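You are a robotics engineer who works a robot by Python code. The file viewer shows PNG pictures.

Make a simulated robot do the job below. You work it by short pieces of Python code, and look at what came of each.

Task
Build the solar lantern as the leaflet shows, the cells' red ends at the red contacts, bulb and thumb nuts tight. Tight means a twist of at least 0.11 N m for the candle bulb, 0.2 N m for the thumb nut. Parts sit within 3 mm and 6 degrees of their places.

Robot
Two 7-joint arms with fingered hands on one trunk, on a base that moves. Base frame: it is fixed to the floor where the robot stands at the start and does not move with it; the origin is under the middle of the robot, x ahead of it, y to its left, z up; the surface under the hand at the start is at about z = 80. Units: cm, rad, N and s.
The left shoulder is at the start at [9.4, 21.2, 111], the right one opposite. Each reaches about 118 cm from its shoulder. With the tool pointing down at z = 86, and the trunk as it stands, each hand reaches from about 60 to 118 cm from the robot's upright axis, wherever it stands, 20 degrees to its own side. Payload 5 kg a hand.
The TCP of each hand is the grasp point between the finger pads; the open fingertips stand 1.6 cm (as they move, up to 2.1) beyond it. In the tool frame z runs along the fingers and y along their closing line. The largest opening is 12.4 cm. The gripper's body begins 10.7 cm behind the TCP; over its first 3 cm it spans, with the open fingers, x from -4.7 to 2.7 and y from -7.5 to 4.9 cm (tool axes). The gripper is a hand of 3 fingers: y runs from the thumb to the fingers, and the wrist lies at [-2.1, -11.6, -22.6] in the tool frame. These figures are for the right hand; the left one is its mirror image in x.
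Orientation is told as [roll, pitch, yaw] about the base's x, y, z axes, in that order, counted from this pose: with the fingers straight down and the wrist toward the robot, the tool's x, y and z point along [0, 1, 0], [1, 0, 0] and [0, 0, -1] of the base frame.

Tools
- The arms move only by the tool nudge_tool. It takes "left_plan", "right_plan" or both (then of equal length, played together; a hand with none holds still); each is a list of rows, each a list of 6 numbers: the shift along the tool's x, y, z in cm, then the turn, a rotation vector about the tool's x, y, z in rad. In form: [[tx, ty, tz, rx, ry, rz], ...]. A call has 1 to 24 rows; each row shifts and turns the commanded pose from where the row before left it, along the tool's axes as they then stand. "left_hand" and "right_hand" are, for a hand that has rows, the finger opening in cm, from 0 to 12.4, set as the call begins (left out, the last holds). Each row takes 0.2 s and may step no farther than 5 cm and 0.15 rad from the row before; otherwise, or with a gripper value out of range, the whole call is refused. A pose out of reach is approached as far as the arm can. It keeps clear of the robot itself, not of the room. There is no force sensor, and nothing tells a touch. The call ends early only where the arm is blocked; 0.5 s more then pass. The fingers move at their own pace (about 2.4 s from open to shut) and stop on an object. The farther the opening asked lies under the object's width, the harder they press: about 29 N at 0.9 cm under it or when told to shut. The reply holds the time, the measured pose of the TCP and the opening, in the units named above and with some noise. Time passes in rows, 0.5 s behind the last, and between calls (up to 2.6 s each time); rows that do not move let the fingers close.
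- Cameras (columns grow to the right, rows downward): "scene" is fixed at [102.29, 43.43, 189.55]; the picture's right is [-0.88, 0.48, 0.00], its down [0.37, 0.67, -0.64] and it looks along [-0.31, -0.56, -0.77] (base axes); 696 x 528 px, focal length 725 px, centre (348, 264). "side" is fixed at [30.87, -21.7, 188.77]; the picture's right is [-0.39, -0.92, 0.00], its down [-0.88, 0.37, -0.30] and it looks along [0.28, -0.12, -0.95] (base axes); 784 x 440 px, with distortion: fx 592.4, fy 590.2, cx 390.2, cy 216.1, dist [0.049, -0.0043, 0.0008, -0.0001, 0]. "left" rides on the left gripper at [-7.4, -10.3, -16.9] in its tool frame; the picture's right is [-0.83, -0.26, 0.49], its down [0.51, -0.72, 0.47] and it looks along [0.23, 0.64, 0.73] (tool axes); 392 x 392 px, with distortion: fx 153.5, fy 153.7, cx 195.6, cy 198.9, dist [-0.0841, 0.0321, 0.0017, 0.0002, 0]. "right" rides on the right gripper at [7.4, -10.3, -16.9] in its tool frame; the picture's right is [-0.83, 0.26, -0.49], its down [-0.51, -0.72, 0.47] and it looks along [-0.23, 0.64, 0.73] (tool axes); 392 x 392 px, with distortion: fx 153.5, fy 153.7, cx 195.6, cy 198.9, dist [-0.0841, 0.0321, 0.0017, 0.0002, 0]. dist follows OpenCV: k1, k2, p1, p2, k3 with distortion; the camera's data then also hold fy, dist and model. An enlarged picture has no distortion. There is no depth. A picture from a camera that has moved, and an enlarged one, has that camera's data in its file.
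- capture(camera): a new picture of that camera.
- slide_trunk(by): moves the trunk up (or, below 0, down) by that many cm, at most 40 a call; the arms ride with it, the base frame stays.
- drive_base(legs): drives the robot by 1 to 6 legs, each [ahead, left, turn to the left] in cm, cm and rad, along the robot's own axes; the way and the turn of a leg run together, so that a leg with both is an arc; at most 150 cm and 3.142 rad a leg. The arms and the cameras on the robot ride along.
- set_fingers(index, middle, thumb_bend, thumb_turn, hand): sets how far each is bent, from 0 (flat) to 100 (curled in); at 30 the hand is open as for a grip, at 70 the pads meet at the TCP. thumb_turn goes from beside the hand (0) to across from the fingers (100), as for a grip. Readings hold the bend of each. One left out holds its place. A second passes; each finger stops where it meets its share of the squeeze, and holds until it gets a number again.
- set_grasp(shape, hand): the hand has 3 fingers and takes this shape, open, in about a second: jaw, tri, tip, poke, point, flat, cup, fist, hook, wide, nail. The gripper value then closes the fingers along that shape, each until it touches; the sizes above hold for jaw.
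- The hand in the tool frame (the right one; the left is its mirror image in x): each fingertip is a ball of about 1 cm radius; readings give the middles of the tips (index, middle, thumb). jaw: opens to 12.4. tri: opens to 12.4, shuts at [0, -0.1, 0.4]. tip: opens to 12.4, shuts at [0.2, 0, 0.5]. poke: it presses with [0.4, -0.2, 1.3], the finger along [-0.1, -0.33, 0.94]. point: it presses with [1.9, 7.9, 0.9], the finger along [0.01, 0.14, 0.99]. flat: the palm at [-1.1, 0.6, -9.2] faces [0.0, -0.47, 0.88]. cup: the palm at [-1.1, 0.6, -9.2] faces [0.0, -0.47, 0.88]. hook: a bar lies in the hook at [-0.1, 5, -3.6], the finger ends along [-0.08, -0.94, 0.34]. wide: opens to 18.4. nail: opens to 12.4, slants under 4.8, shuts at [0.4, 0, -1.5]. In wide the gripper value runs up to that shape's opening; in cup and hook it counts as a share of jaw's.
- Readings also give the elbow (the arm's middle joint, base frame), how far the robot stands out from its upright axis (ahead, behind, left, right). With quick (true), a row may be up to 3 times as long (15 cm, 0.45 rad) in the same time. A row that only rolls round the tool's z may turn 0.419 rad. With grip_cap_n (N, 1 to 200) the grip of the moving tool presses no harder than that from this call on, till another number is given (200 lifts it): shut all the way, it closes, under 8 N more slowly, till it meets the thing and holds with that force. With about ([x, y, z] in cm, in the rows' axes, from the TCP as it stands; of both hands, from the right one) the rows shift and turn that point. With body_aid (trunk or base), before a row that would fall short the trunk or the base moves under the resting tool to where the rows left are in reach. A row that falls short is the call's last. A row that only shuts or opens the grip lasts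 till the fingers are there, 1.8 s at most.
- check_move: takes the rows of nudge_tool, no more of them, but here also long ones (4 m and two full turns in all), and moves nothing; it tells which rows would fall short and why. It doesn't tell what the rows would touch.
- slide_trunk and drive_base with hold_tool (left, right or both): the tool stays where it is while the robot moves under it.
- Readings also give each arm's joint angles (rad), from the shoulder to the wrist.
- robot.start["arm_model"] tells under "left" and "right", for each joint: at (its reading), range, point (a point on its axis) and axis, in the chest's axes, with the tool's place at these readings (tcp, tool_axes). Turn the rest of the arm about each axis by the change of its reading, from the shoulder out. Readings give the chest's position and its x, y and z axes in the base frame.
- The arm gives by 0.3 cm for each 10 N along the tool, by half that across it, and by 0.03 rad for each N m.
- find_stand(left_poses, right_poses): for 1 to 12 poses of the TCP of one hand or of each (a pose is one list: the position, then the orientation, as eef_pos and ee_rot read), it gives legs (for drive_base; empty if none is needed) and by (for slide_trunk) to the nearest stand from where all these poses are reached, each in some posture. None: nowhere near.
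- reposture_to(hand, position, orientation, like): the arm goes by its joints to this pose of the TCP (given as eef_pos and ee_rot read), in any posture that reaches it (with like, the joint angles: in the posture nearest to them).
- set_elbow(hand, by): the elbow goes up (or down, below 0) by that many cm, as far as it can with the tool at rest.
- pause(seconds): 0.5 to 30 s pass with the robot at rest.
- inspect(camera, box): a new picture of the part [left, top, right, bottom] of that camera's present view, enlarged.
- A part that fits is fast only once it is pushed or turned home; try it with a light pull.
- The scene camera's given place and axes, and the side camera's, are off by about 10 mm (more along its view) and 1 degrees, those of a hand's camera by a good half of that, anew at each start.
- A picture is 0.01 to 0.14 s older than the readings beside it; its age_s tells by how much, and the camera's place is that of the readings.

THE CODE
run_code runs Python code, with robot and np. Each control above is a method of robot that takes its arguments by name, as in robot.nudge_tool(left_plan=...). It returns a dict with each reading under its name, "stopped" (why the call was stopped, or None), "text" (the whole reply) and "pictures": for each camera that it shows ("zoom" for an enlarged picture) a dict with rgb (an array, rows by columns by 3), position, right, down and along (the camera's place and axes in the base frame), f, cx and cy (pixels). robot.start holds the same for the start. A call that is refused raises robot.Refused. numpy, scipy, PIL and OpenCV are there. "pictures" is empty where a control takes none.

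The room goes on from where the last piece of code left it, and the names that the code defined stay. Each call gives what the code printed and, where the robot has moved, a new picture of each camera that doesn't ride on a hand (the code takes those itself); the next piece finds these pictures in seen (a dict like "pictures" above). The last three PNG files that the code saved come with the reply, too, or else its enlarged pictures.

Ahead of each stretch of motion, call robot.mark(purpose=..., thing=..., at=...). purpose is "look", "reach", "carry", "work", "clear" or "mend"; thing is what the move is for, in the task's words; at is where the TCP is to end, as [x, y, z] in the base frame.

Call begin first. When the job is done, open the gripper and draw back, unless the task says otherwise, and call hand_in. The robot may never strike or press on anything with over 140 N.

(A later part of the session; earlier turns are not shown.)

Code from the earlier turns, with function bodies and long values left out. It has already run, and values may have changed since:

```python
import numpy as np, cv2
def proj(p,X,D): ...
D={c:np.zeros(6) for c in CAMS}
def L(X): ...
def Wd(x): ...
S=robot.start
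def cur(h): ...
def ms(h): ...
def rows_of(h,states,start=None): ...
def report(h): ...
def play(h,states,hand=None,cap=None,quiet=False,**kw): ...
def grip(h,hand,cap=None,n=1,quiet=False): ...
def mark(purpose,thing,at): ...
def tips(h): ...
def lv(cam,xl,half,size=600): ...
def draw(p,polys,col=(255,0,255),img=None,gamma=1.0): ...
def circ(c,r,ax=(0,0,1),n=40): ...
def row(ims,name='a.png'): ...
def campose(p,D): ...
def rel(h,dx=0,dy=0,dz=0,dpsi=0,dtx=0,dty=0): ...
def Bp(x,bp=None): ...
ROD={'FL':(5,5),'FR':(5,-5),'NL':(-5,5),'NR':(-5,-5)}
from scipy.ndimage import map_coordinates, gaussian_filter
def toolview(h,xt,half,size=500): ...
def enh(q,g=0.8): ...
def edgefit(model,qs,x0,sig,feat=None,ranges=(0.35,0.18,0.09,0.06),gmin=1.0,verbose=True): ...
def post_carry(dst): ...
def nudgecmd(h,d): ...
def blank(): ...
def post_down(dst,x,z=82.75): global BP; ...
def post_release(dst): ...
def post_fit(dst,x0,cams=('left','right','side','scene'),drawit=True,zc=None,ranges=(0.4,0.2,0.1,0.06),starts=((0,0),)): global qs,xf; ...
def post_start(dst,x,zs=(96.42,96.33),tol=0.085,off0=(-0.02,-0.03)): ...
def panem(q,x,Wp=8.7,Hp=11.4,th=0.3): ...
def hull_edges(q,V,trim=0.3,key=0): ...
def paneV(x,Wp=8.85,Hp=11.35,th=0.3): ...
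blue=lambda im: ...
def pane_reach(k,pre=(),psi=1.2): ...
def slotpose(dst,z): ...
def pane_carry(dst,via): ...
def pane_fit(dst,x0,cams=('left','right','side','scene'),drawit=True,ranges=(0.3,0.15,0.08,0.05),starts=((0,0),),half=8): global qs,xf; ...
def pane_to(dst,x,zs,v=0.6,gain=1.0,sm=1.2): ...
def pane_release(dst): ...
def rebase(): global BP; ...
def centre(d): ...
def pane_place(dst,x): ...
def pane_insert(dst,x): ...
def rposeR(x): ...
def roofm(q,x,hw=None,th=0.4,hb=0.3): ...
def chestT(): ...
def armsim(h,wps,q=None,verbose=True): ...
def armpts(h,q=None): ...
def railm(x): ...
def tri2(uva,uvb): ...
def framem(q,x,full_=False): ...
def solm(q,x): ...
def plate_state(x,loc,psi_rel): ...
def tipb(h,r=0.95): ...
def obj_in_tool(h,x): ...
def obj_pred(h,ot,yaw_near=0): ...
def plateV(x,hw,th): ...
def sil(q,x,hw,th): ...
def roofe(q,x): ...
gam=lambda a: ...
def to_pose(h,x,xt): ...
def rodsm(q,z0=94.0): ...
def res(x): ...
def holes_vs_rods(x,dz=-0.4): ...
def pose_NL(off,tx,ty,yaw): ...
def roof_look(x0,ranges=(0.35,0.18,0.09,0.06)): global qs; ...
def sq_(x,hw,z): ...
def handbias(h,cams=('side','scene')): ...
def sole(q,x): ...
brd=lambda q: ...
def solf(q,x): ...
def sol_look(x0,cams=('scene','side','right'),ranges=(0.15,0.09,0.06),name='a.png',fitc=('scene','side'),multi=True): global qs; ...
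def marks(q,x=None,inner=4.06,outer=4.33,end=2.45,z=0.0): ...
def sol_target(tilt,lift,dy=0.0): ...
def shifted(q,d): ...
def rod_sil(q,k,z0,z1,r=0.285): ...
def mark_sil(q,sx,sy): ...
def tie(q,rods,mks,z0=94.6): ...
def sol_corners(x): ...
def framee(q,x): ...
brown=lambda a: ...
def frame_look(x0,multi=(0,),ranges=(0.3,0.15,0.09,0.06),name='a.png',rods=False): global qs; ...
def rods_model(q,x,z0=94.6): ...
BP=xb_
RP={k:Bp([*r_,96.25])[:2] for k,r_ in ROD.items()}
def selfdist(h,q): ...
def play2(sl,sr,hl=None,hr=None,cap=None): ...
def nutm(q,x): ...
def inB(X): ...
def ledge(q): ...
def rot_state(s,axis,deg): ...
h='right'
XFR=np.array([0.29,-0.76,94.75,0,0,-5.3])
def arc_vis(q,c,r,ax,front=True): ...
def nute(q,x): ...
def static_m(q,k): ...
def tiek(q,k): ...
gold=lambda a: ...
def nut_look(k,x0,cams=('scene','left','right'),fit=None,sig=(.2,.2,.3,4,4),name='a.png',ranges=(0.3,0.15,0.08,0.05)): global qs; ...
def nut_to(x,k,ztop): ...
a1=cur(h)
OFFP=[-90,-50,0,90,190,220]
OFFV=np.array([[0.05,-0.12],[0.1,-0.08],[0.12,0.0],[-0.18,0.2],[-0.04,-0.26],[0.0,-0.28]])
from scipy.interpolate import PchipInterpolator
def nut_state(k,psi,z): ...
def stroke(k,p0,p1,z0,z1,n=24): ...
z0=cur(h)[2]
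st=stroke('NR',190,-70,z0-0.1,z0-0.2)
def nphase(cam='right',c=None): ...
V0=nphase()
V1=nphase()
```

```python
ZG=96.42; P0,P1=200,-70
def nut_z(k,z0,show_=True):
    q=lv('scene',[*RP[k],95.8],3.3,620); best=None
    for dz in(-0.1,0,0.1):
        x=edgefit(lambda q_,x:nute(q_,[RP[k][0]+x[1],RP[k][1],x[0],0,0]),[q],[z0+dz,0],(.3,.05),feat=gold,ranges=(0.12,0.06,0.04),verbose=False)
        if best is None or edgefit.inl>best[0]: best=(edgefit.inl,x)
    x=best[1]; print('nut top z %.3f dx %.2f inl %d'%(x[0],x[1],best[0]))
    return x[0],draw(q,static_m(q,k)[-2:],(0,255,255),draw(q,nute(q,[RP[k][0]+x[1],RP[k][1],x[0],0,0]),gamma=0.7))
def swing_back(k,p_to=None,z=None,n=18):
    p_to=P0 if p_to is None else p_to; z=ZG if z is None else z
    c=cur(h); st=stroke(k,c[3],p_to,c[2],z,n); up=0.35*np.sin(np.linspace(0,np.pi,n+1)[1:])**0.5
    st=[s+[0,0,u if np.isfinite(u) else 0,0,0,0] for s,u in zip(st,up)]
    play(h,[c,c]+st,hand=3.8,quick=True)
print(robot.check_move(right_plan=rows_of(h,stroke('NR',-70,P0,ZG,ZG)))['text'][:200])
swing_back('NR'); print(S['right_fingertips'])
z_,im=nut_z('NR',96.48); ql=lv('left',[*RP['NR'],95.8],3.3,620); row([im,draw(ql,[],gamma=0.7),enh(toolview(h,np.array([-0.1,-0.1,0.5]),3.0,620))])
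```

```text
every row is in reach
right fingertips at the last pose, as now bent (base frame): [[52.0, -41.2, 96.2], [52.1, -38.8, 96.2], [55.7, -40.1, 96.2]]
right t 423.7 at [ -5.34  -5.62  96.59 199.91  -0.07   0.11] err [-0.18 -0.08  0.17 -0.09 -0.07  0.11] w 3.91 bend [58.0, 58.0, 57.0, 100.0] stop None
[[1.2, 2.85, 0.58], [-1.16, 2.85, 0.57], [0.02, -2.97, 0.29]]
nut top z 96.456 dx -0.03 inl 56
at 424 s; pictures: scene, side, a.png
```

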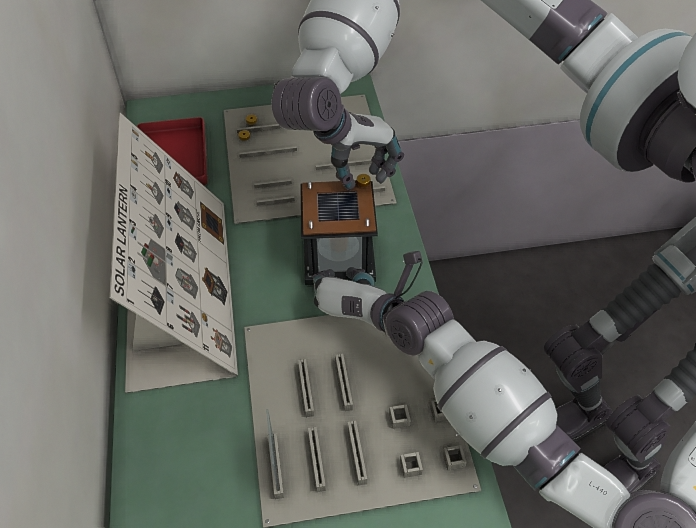

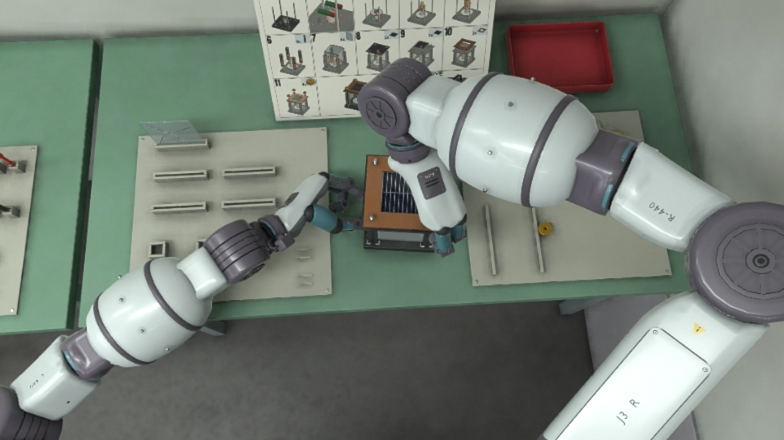

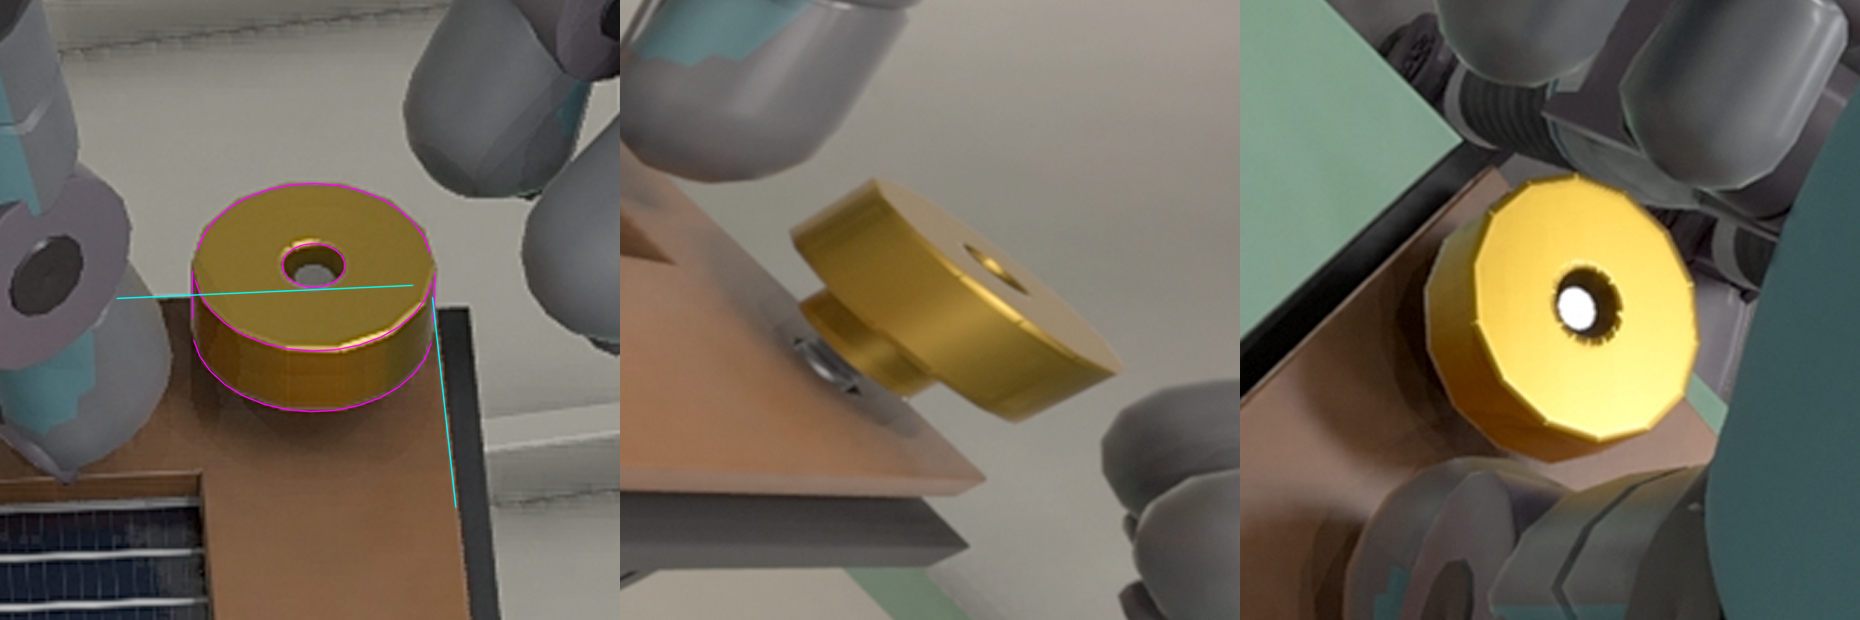

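```python
OFFV[4]=[0.06,-0.22]; OFFV[5]=[0.12,-0.22]
LOG=[]
def turn(k,capn,p1=None,z=None,n=24,tv=True):
    p1=P1 if p1 is None else p1; z=ZG if z is None else z
    c=cur(h); grip(h,0,cap=capn,quiet=True); f0=np.array(S['right_fingertips']); Va=toolview(h,np.array([-0.1,-0.1,0.5]),2.4,460)
    play(h,stroke(k,c[3],p1,c[2],z,n),quick=True); f1=np.array(S['right_fingertips']); print('  tips',f0.round(2).tolist(),'->',f1.round(2).tolist())
    return Va,toolview(h,np.array([-0.1,-0.1,0.5]),2.4,460)
ims=[];tv=[]
for i in range(2):
    tv+=turn('NR',12); swing_back('NR'); z_,im=nut_z('NR',z_-0.09); ims.append(im)
row(ims+[draw(lv('left',[*RP['NR'],95.8],3.3,620),[],gamma=0.7)]); row([enh(v) for v in tv],'b.png'); report('left')
```

```text
right t 430.4 at [ -4.96  -5.34  96.62 -70.07   0.07  -0.34] err [ 0.09  0.04  0.2  -0.07  0.07 -0.34] w 1.45 bend [69.0, 67.0, 62.0, 100.0] stop None
  tips [[1.23, 1.28, 0.43], [-1.16, 1.78, 0.49], [0.0, -2.49, 0.35]] -> [[1.35, 1.16, 0.46], [-1.32, 1.5, 0.51], [0.01, -2.11, 0.26]]
right t 436.1 at [ -5.16  -5.32  96.58 200.1    0.1    0.14] err [-0.11  0.17  0.16  0.1   0.1   0.14] w 3.91 bend [58.0, 58.0, 57.0, 100.0] stop None
nut top z 96.389 dx 0.02 inl 54
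right t 442.8 at [ -5.21  -5.16  96.48 -70.04   0.31  -0.56] err [-0.16  0.22  0.06 -0.04  0.31 -0.56] w 1.43 bend [69.0, 68.0, 65.0, 100.0] stop None
  tips [[1.35, 1.64, 0.48], [-1.18, 1.8, 0.47], [-0.04, -2.12, 0.41]] -> [[1.19, 1.41, 0.41], [-1.21, 1.35, 0.42], [-0.11, -1.79, 0.25]]
right t 448.6 at [ -5.16  -5.27  96.68 200.12  -0.16  -0.02] err [-0.11  0.23  0.26  0.12 -0.16 -0.02] w 3.72 bend [58.0, 58.0, 58.0, 100.0] stop None
nut top z 96.234 dx -0.08 inl 57
left t 448.6 at [  1.01   6.3   83.37  -3.31 -55.16   4.73] err [-0.08  0.11  0.62 -0.67 -0.42 -0.14] w 2.37 bend [63.0, 94.0, 63.0, 100.0] stop None
at 449 s; pictures: scene, side, a.png, b.png
```

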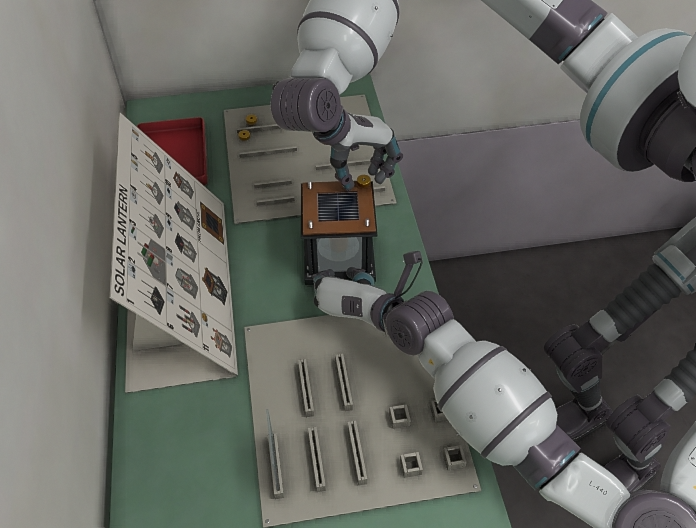

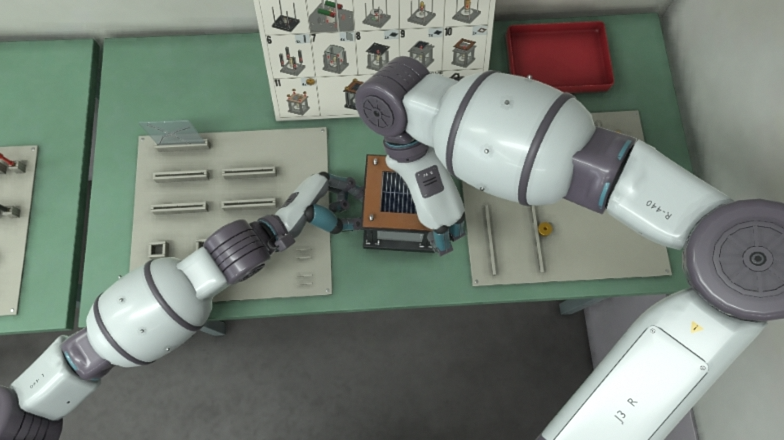

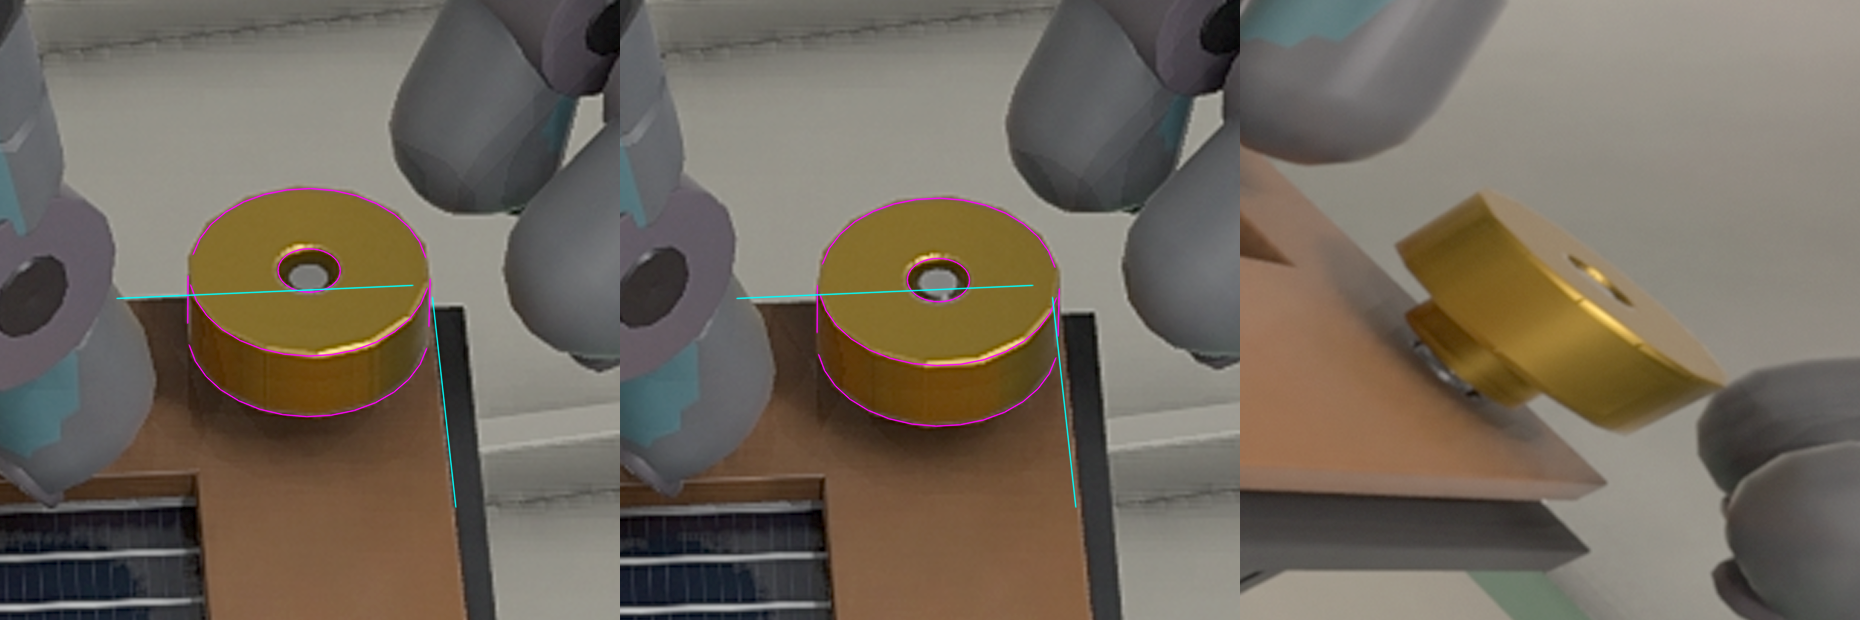

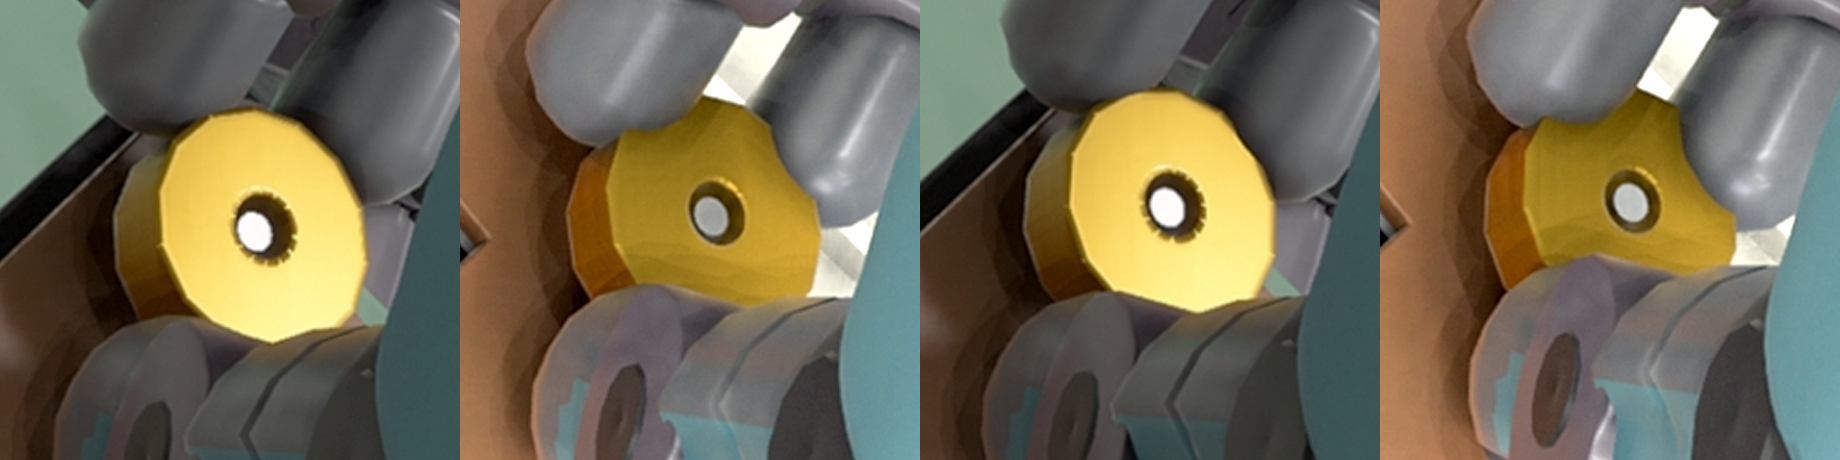

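```python
FREE=['FL','FR','NL']; DONE=[]
def base_now(verbose=True):
    """lantern pose from its roof outline and bare rods (scene and side cameras)"""
    global BP,RP,XFR
    qs_=[lv('scene',[BP[0],BP[1],95],9.5,900),lv('side',[BP[0],BP[1],90],10.5,900)]
    def m(q,x):
        out=[]; c=L(campose(q,D)[0])
        for k in FREE:
            a_,b_=Bp([*ROD[k],94.9],x),Bp([*ROD[k],95.95],x); n=np.cross([0,0,1],c-a_); n=n/np.linalg.norm(n)*0.285; out+=[np.array([a_+n,b_+n]),np.array([a_-n,b_-n]),circ(Bp([*ROD[k],96.25],x),0.2)]
        for k in DONE: out+=[circ(Bp([*ROD[k],96.25],x),0.2)]+nute(q,[*Bp([*ROD[k],NZ[k]],x),0,0])
        if q['cam']=='side': out+=[Bp(np.array([[-6.75,-6.3,80.25],[-6.75,6.3,80.25]]),x)]
        return out
    BP=edgefit(m,qs_,BP,[.1,.1,1],feat=gam,ranges=(0.2,0.1,0.06,0.04),verbose=False); n1=edgefit.inl
    RP={k:Bp([*r_,96.25])[:2] for k,r_ in ROD.items()}
    xx=edgefit(lambda q,x:framee(q,[x[0],x[1],XFR[2],0,0,x[2]])[:8],qs_,[BP[0],BP[1],BP[2]],[.1,.1,1],feat=brown,ranges=(0.15,0.08,0.05),verbose=False); XFR=np.array([xx[0],xx[1],XFR[2],0,0,xx[2]])
    if verbose: print('BP',BP.round(2),n1,'frame',xx.round(2))
    return qs_,m
NZ={}
qs_,m_=base_now(); z_,im=nut_z('NR',96.28)
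row([draw(q,framee(q,XFR)[:8],(0,255,255),draw(q,m_(q,BP),gamma=0.7)) for q in qs_],'c.png')
tv=list(turn('NR',12)); swing_back('NR'); base_now(); z_,im=nut_z('NR',z_-0.09)
row([im,draw(lv('left',[*RP['NR'],95.8],3.3,620),[],gamma=0.7)]); row([enh(v) for v in tv],'b.png')
```

```text
BP [ 0.32 -0.74 -6.01] 108 frame [ 0.29 -0.71 -5.77]
nut top z 96.308 dx -0.02 inl 57
right t 455.3 at [ -5.26  -5.08  96.65 -70.26   0.24  -0.19] err [-0.16  0.22  0.23 -0.26  0.24 -0.19] w 1.4 bend [69.0, 68.0, 64.0, 100.0] stop None
  tips [[1.31, 1.37, 0.49], [-1.2, 1.79, 0.44], [0.03, -1.94, 0.34]] -> [[1.19, 1.19, 0.44], [-1.29, 1.37, 0.36], [-0.09, -1.83, 0.37]]
right t 461.0 at [ -5.12  -5.24  96.59 200.02  -0.11   0.25] err [-0.03  0.17  0.17  0.02 -0.11  0.25] w 3.78 bend [57.0, 58.0, 57.0, 100.0] stop None
BP [ 0.31 -0.66 -6.67] 107 frame [ 0.28 -0.63 -6.42]
nut top z 96.240 dx -0.02 inl 54
at 461 s; pictures: scene, side, c.png, a.png, b.png
```

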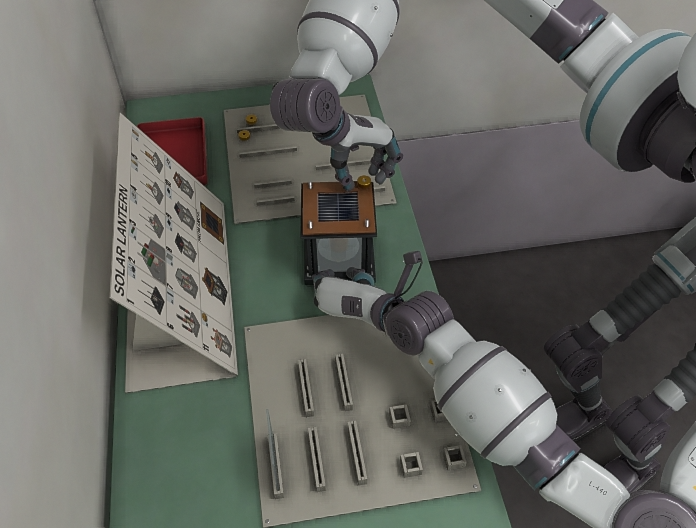

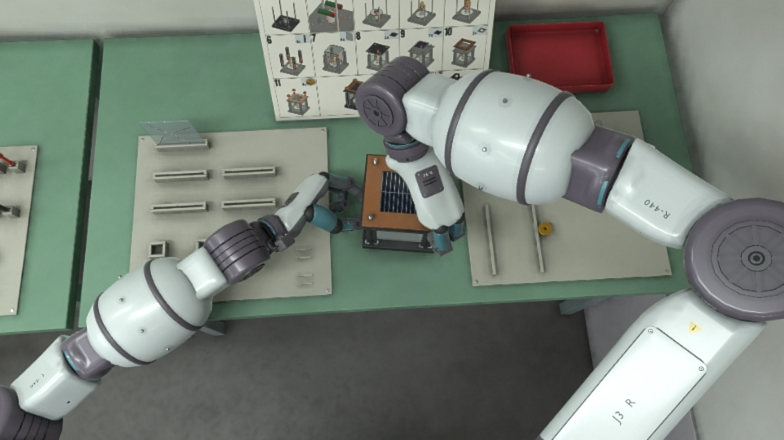

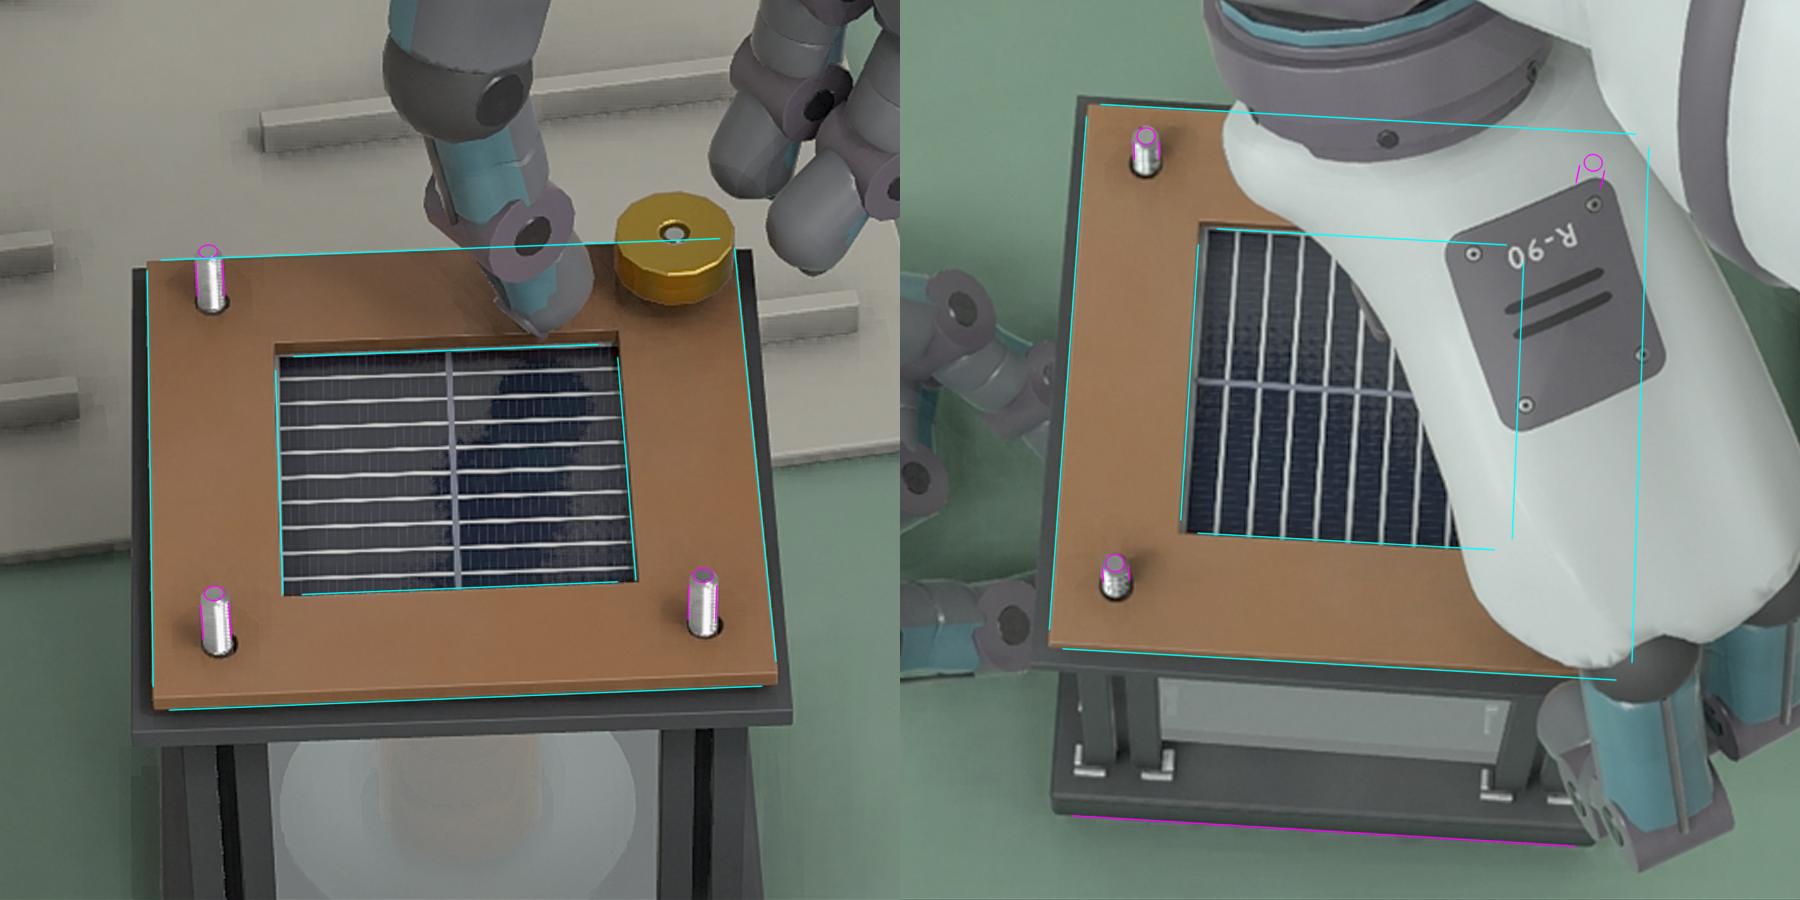

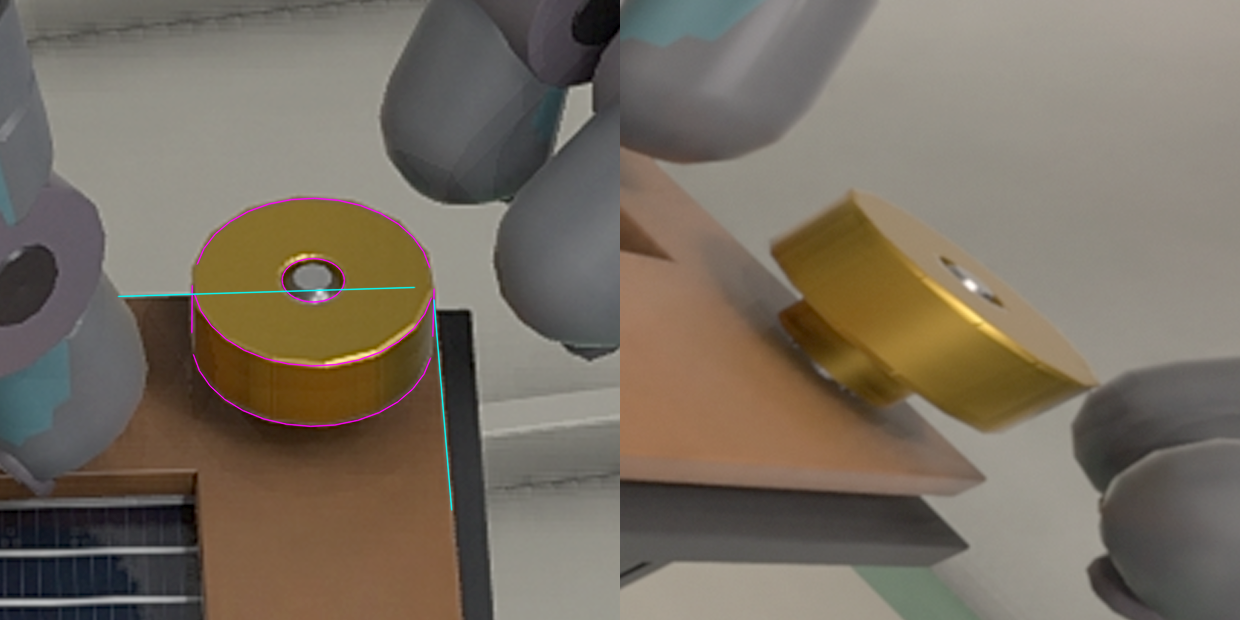

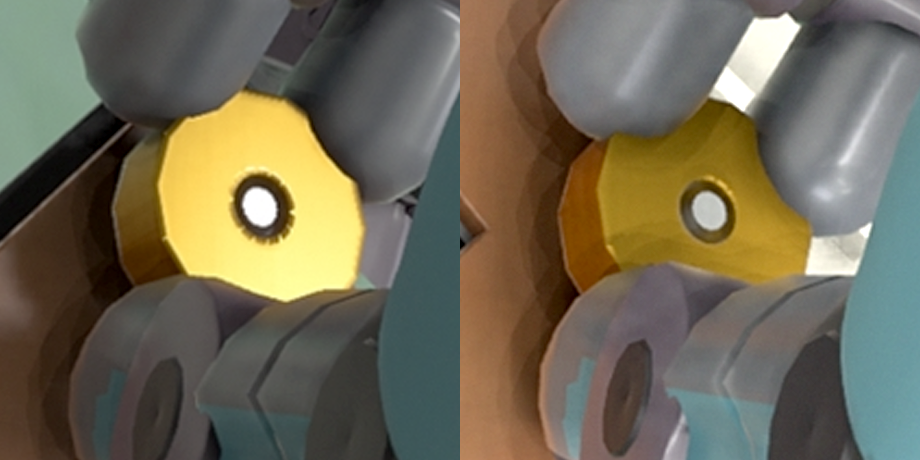

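```python
NG=14; PER=360/NG
def poly_m(q,x):
    c=np.array(x[:3]); a=np.radians(x[3]+PER*np.arange(NG+1)); V=c+1.3*np.stack([np.cos(a),np.sin(a),0*a],1); return V
def nut_phase(cam,c0,verbose=False):
    q=lv(cam,np.array(c0)-[0,0,0.4],2.3,560); cm=L(campose(q,D)[0]); az=np.degrees(np.arctan2(*(cm-c0)[[1,0]]))
    x=edgefit(lambda q_,x:nute(q_,[*x,0,0]),[q],c0,(.15,.15,.15),feat=gold,ranges=(0.3,0.15,0.08,0.05),verbose=False)
    F=gaussian_filter(q['rgb'].astype(float),(1.3,1.3,0)); G=np.sqrt(sum(np.gradient(F[...,i],axis=a)**2 for i in range(3) for a in(0,1))); G=G/(gaussian_filter(G,9)+0.6)
    t=np.linspace(0.0,1.0,8)[:,None]
    def score(ph,dx,dy,r):
        a=np.radians(ph+PER*np.arange(NG+1)); V=x+r*np.stack([np.cos(a),np.sin(a),0*a],1); mid=(np.degrees(a[:-1])+PER/2-az+180)%360-180; P_=[]
        for i in range(NG):
            seg=V[i]*(1-t)+V[i+1]*t
            P_.append(seg+[0,0,-0.03])
            if abs(mid[i])<80: P_.append(seg-[0,0,0.88])
        uv=proj(q,Wd(np.concatenate(P_)),D)+[dx,dy]; return map_coordinates(G,[uv[:,1],uv[:,0]],order=1,mode='nearest').mean()
    phs=np.arange(0,PER,PER/16); sc=[max(score(ph,dx,dy,r) for dx in(-2,0,2) for dy in(-2,0,2) for r in(1.28,1.3)) for ph in phs]
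    z=np.sum((np.array(sc)-np.mean(sc))*np.exp(1j*np.radians(phs*NG))); ph=np.degrees(np.angle(z))/NG%PER
    im=draw(q,[[v] for v in poly_m(q,[*x,ph])],gamma=0.7)
    return ph,abs(z)/len(phs)/np.mean(sc)*2,im
res_=[nut_phase(c,np.array([*RP['NR'],z_])) for c in('scene','right')]; print([(round(r[0],1),round(r[1],3)) for r in res_]); row([r[2] for r in res_])
print(inB(tips('left')).round(2))
```

```text
[(np.float64(9.4), np.float64(0.074)), (np.float64(10.1), np.float64(0.094))]
[[ 1.91  6.48 83.38]
 [-0.85 12.46 85.63]
 [-2.22  6.49 83.39]]
at 461 s; pictures: a.png
```

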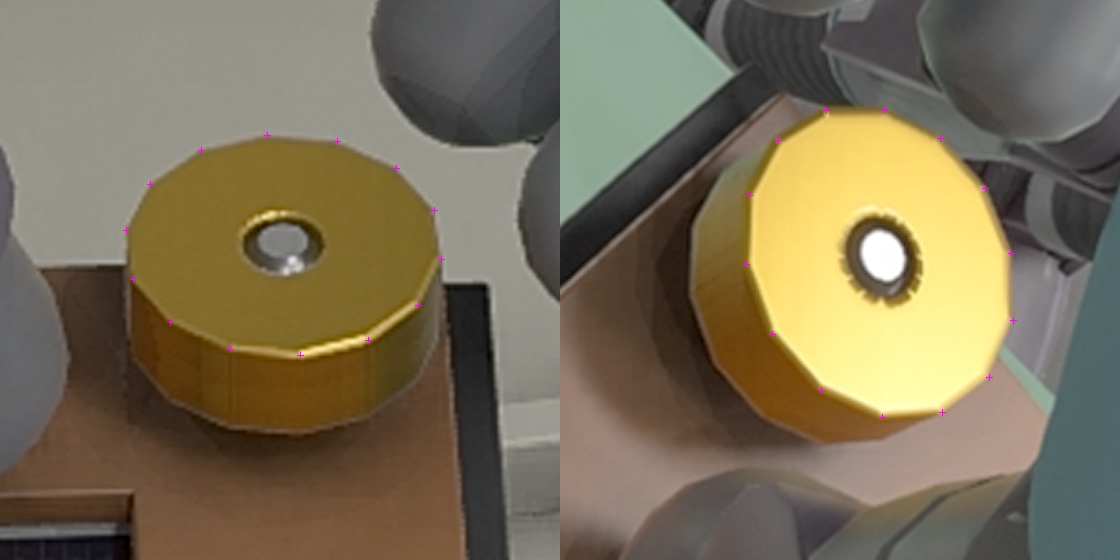

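```python
OFFV[0]=[0.12,-0.2]; OFFV[1]=[0.15,-0.16]
def seg(k,p1,z1,step=8.0):
    c=cur(h); n=int(np.ceil(abs(p1-c[3])/step))+2; st=stroke(k,c[3],p1,c[2],z1,n); play(h,st,quiet=True)
def status(k,zn,cams=('right','scene')):
    m=ms(h); c=cur(h); rs=[nut_phase(cm,np.array([*RP[k],zn])) for cm in cams]
    print('psi %.1f'%m[3],'err',(m-c).round(2),'w',S['right_width'],S['right_fingertips'],'phase',[(round(r[0],1),round(r[1],2)) for r in rs],'rel',[round((r[0]-m[3])%PER,1) for r in rs]); return rs[0][2]
play(h,[nut_state('NR',200,96.22)],quiet=True); grip(h,0,cap=20,quiet=True); ims=[status('NR',96.24)]
for p1 in(105,20,-70):
    seg('NR',p1,96.12); ims.append(status('NR',96.2))
row([cv2.resize(i,(470,470)) for i in ims]); base_now()
```

```text
psi 200.0 err [-0.05  0.16  0.12 -0.03 -0.28  0.23] w 1.41 [[1.33, 1.52, 0.57], [-1.27, 1.64, 0.51], [0.01, -1.9, 0.3]] phase [(np.float64(10.0), np.float64(0.05)), (np.float64(8.1), np.float64(0.06))] rel [np.float64(15.7), np.float64(13.8)]
psi 104.7 err [-0.02 -0.    0.27 -0.34 -0.05  0.19] w 1.23 [[1.27, 1.29, 0.48], [-1.27, 1.43, 0.48], [-0.01, -2.04, 0.48]] phase [(np.float64(13.0), np.float64(0.04)), (np.float64(9.9), np.float64(0.02))] rel [np.float64(11.2), np.float64(8.1)]
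psi 19.8 err [-0.2   0.1   0.23 -0.21  0.14 -0.11] w 1.08 [[1.11, 0.99, 0.4], [-1.3, 1.21, 0.44], [-0.24, -1.57, 0.28]] phase [(np.float64(8.3), np.float64(0.03)), (np.float64(11.6), np.float64(0.08))] rel [np.float64(14.2), np.float64(17.5)]
psi -70.2 err [-0.1   0.26  0.29 -0.17  0.15 -0.05] w 0.99 [[1.17, 1.11, 0.37], [-1.3, 1.21, 0.44], [-0.1, -1.61, 0.29]] phase [(np.float64(19.3), np.float64(0.02)), (np.float64(22.1), np.float64(0.03))] rel [np.float64(12.3), np.float64(15.2)]
BP [ 0.39 -0.66 -6.52] 77 frame [ 0.42 -0.66 -6.33]
at 472 s; pictures: scene, side, a.png
```

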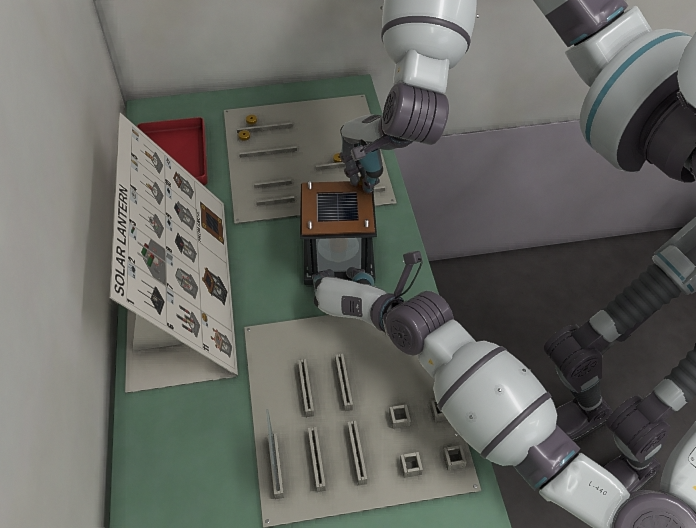

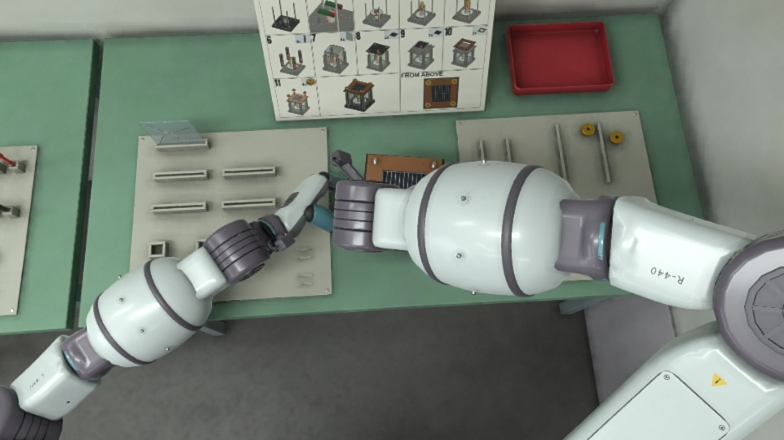

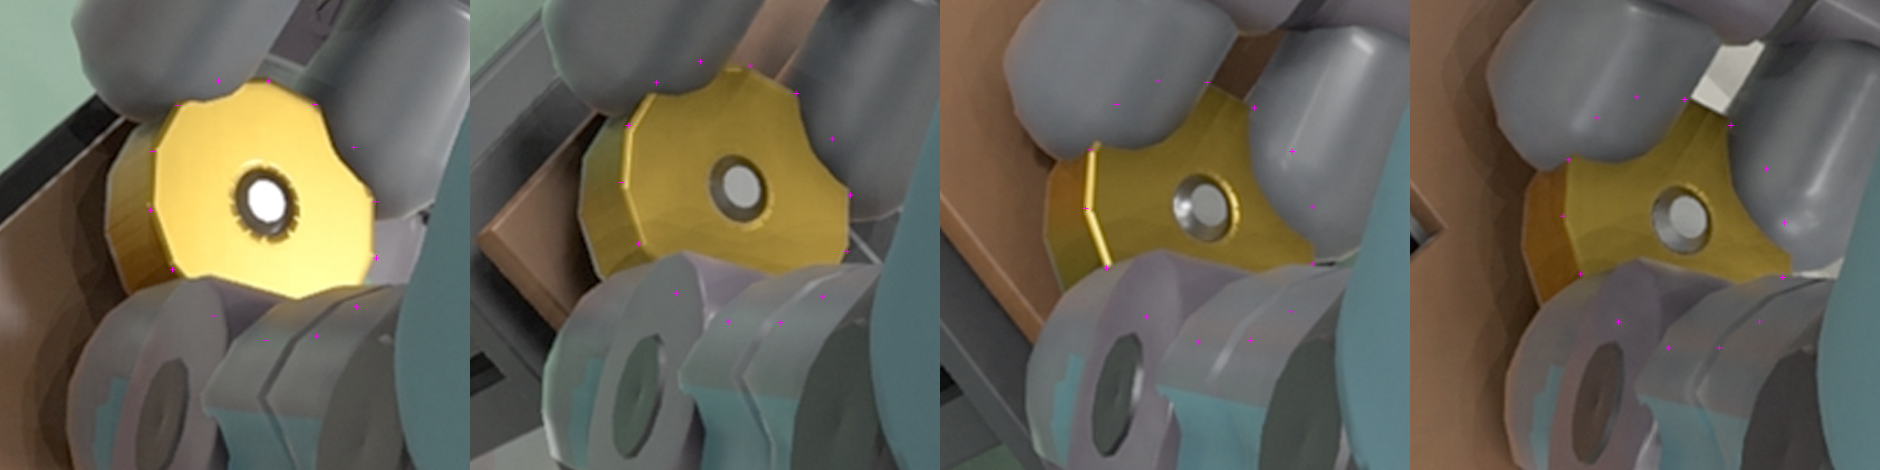

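```python
swing_back('NR',z=96.22,n=22); base_now(); z_,im=nut_z('NR',96.16)
r_=[nut_phase(c,np.array([*RP['NR'],z_])) for c in('scene','right')]; print([(round(r[0],1),round(r[1],3)) for r in r_])
row([im,draw(lv('left',[*RP['NR'],95.4],2.2,620),[],gamma=0.7)])
```

```text
right t 479.6 at [ -5.16  -5.2   96.42 199.82  -0.04   0.33] err [-0.09  0.08  0.2  -0.18 -0.04  0.33] w 4.06 bend [58.0, 58.0, 57.0, 100.0] stop None
BP [ 0.38 -0.64 -6.55] 108 frame [ 0.43 -0.65 -6.41]
nut top z 96.166 dx -0.02 inl 56
[(np.float64(21.4), np.float64(0.09)), (np.float64(21.0), np.float64(0.084))]
at 480 s; pictures: scene, side, a.png
```

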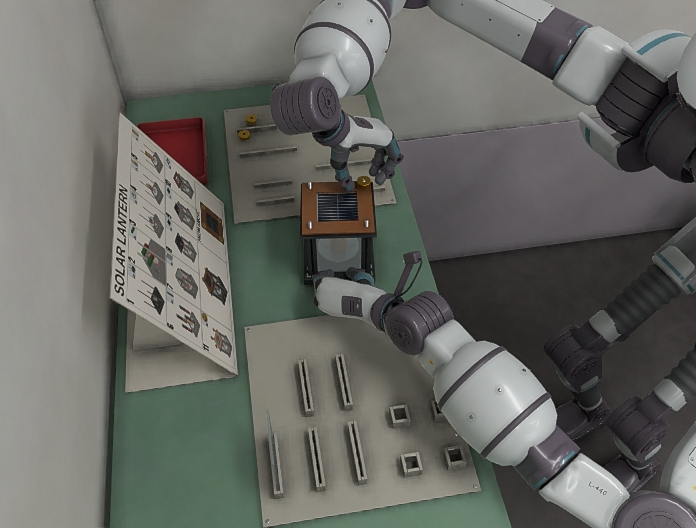

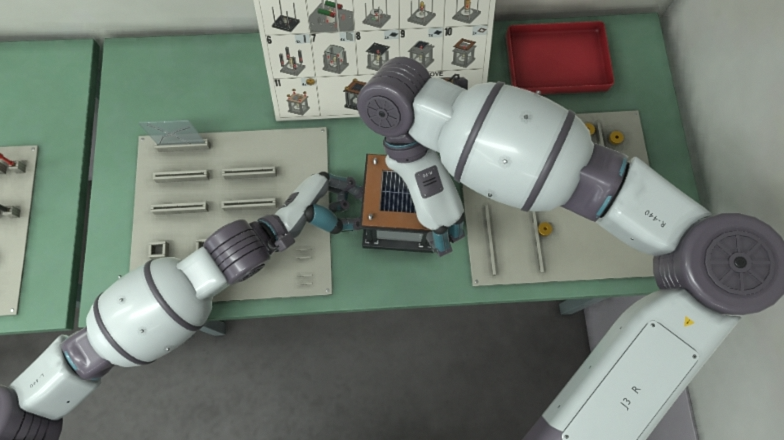

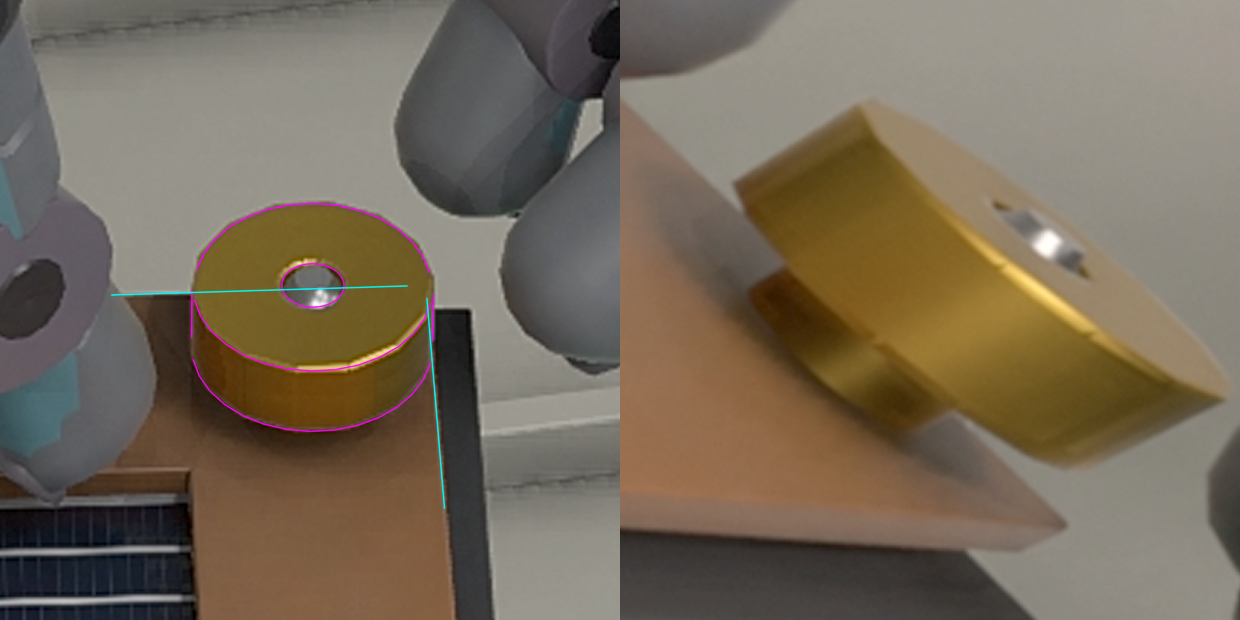

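```python
grip(h,0,cap=20,quiet=True); ims=[status('NR',96.16)]
for p1 in(162,124):
    seg('NR',p1,96.12); ims.append(status('NR',96.15))
row([cv2.resize(i,(470,470)) for i in ims]); base_now(); report('left')
```

```text
psi 199.7 err [-0.09  0.1   0.2  -0.27 -0.06  0.32] w 2.17 [[1.3, 1.57, 0.53], [-1.31, 2.0, 0.54], [-0.02, -2.44, 0.31]] phase [(np.float64(21.3), np.float64(0.06)), (np.float64(22.3), np.float64(0.06))] rel [np.float64(1.6), np.float64(2.6)]
psi 161.8 err [-0.07  0.05  0.26 -0.18 -0.19 -0.09] w 1.65 [[1.32, 1.43, 0.43], [-1.21, 1.52, 0.44], [0.11, -1.92, 0.31]] phase [(np.float64(14.0), np.float64(0.01)), (np.float64(8.4), np.float64(0.05))] rel [np.float64(6.4), np.float64(0.9)]
psi 123.8 err [-0.2  -0.01  0.18 -0.17 -0.3   0.48] w 1.64 [[1.32, 1.43, 0.43], [-1.26, 1.63, 0.42], [0.11, -1.92, 0.31]] phase [(np.float64(23.9), np.float64(0.01)), (np.float64(21.7), np.float64(0.07))] rel [np.float64(2.9), np.float64(0.7)]
BP [ 0.31 -0.53 -7.41] 107 frame [ 0.35 -0.57 -7.29]
left t 485.0 at [  1.     6.35  83.46  -3.42 -55.1    4.95] err [-0.09  0.16  0.71 -0.78 -0.35  0.09] w 2.37 bend [62.0, 94.0, 62.0, 100.0] stop None
at 485 s; pictures: scene, side, a.png
```

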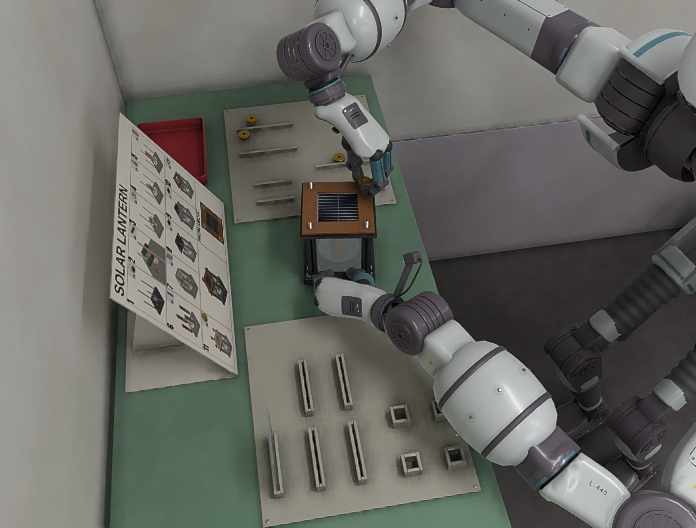

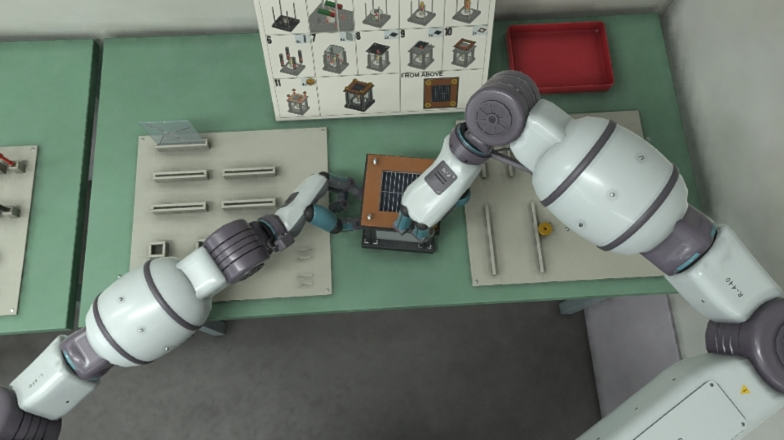

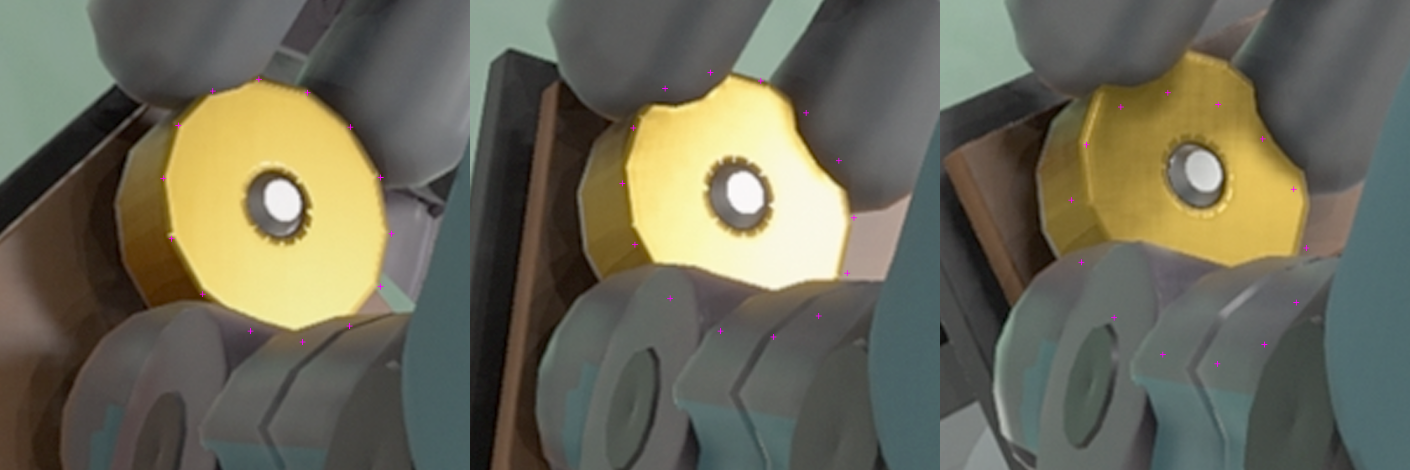

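```python
OFFV[:,1]-=0.13; OFFV[:,0]+=0.05
ims=[]
for p1 in(86,48):
    seg('NR',p1,96.12); ims.append(status('NR',96.14))
row([cv2.resize(i,(470,470)) for i in ims]); base_now(); report('left'); print(inB(tips('left')).round(2))
```

```text
psi 85.7 err [-0.13  0.02  0.2  -0.32 -0.2   0.34] w 1.64 [[1.26, 1.28, 0.37], [-1.35, 1.5, 0.41], [0.1, -2.02, 0.36]] phase [(np.float64(11.8), np.float64(0.05)), (np.float64(24.7), np.float64(0.03))] rel [np.float64(3.3), np.float64(16.2)]
psi 47.7 err [-0.24  0.15  0.17 -0.3   0.1   0.03] w 1.71 [[1.26, 1.28, 0.37], [-1.33, 1.56, 0.43], [-0.2, -1.98, 0.29]] phase [(np.float64(1.3), np.float64(0.11)), (np.float64(0.6), np.float64(0.03))] rel [np.float64(5.0), np.float64(4.3)]
BP [ 0.31 -0.53 -7.82] 116 frame [ 0.35 -0.56 -7.65]
left t 488.7 at [  1.04   6.42  83.45  -3.33 -55.06   4.87] err [-0.05  0.22  0.7  -0.7  -0.32 -0.  ] w 2.38 bend [62.0, 94.0, 62.0, 100.0] stop None
[[ 1.88  6.5  83.34]
 [-1.08 12.42 85.71]
 [-2.39  6.58 83.6 ]]
at 489 s; pictures: scene, side, a.png
```

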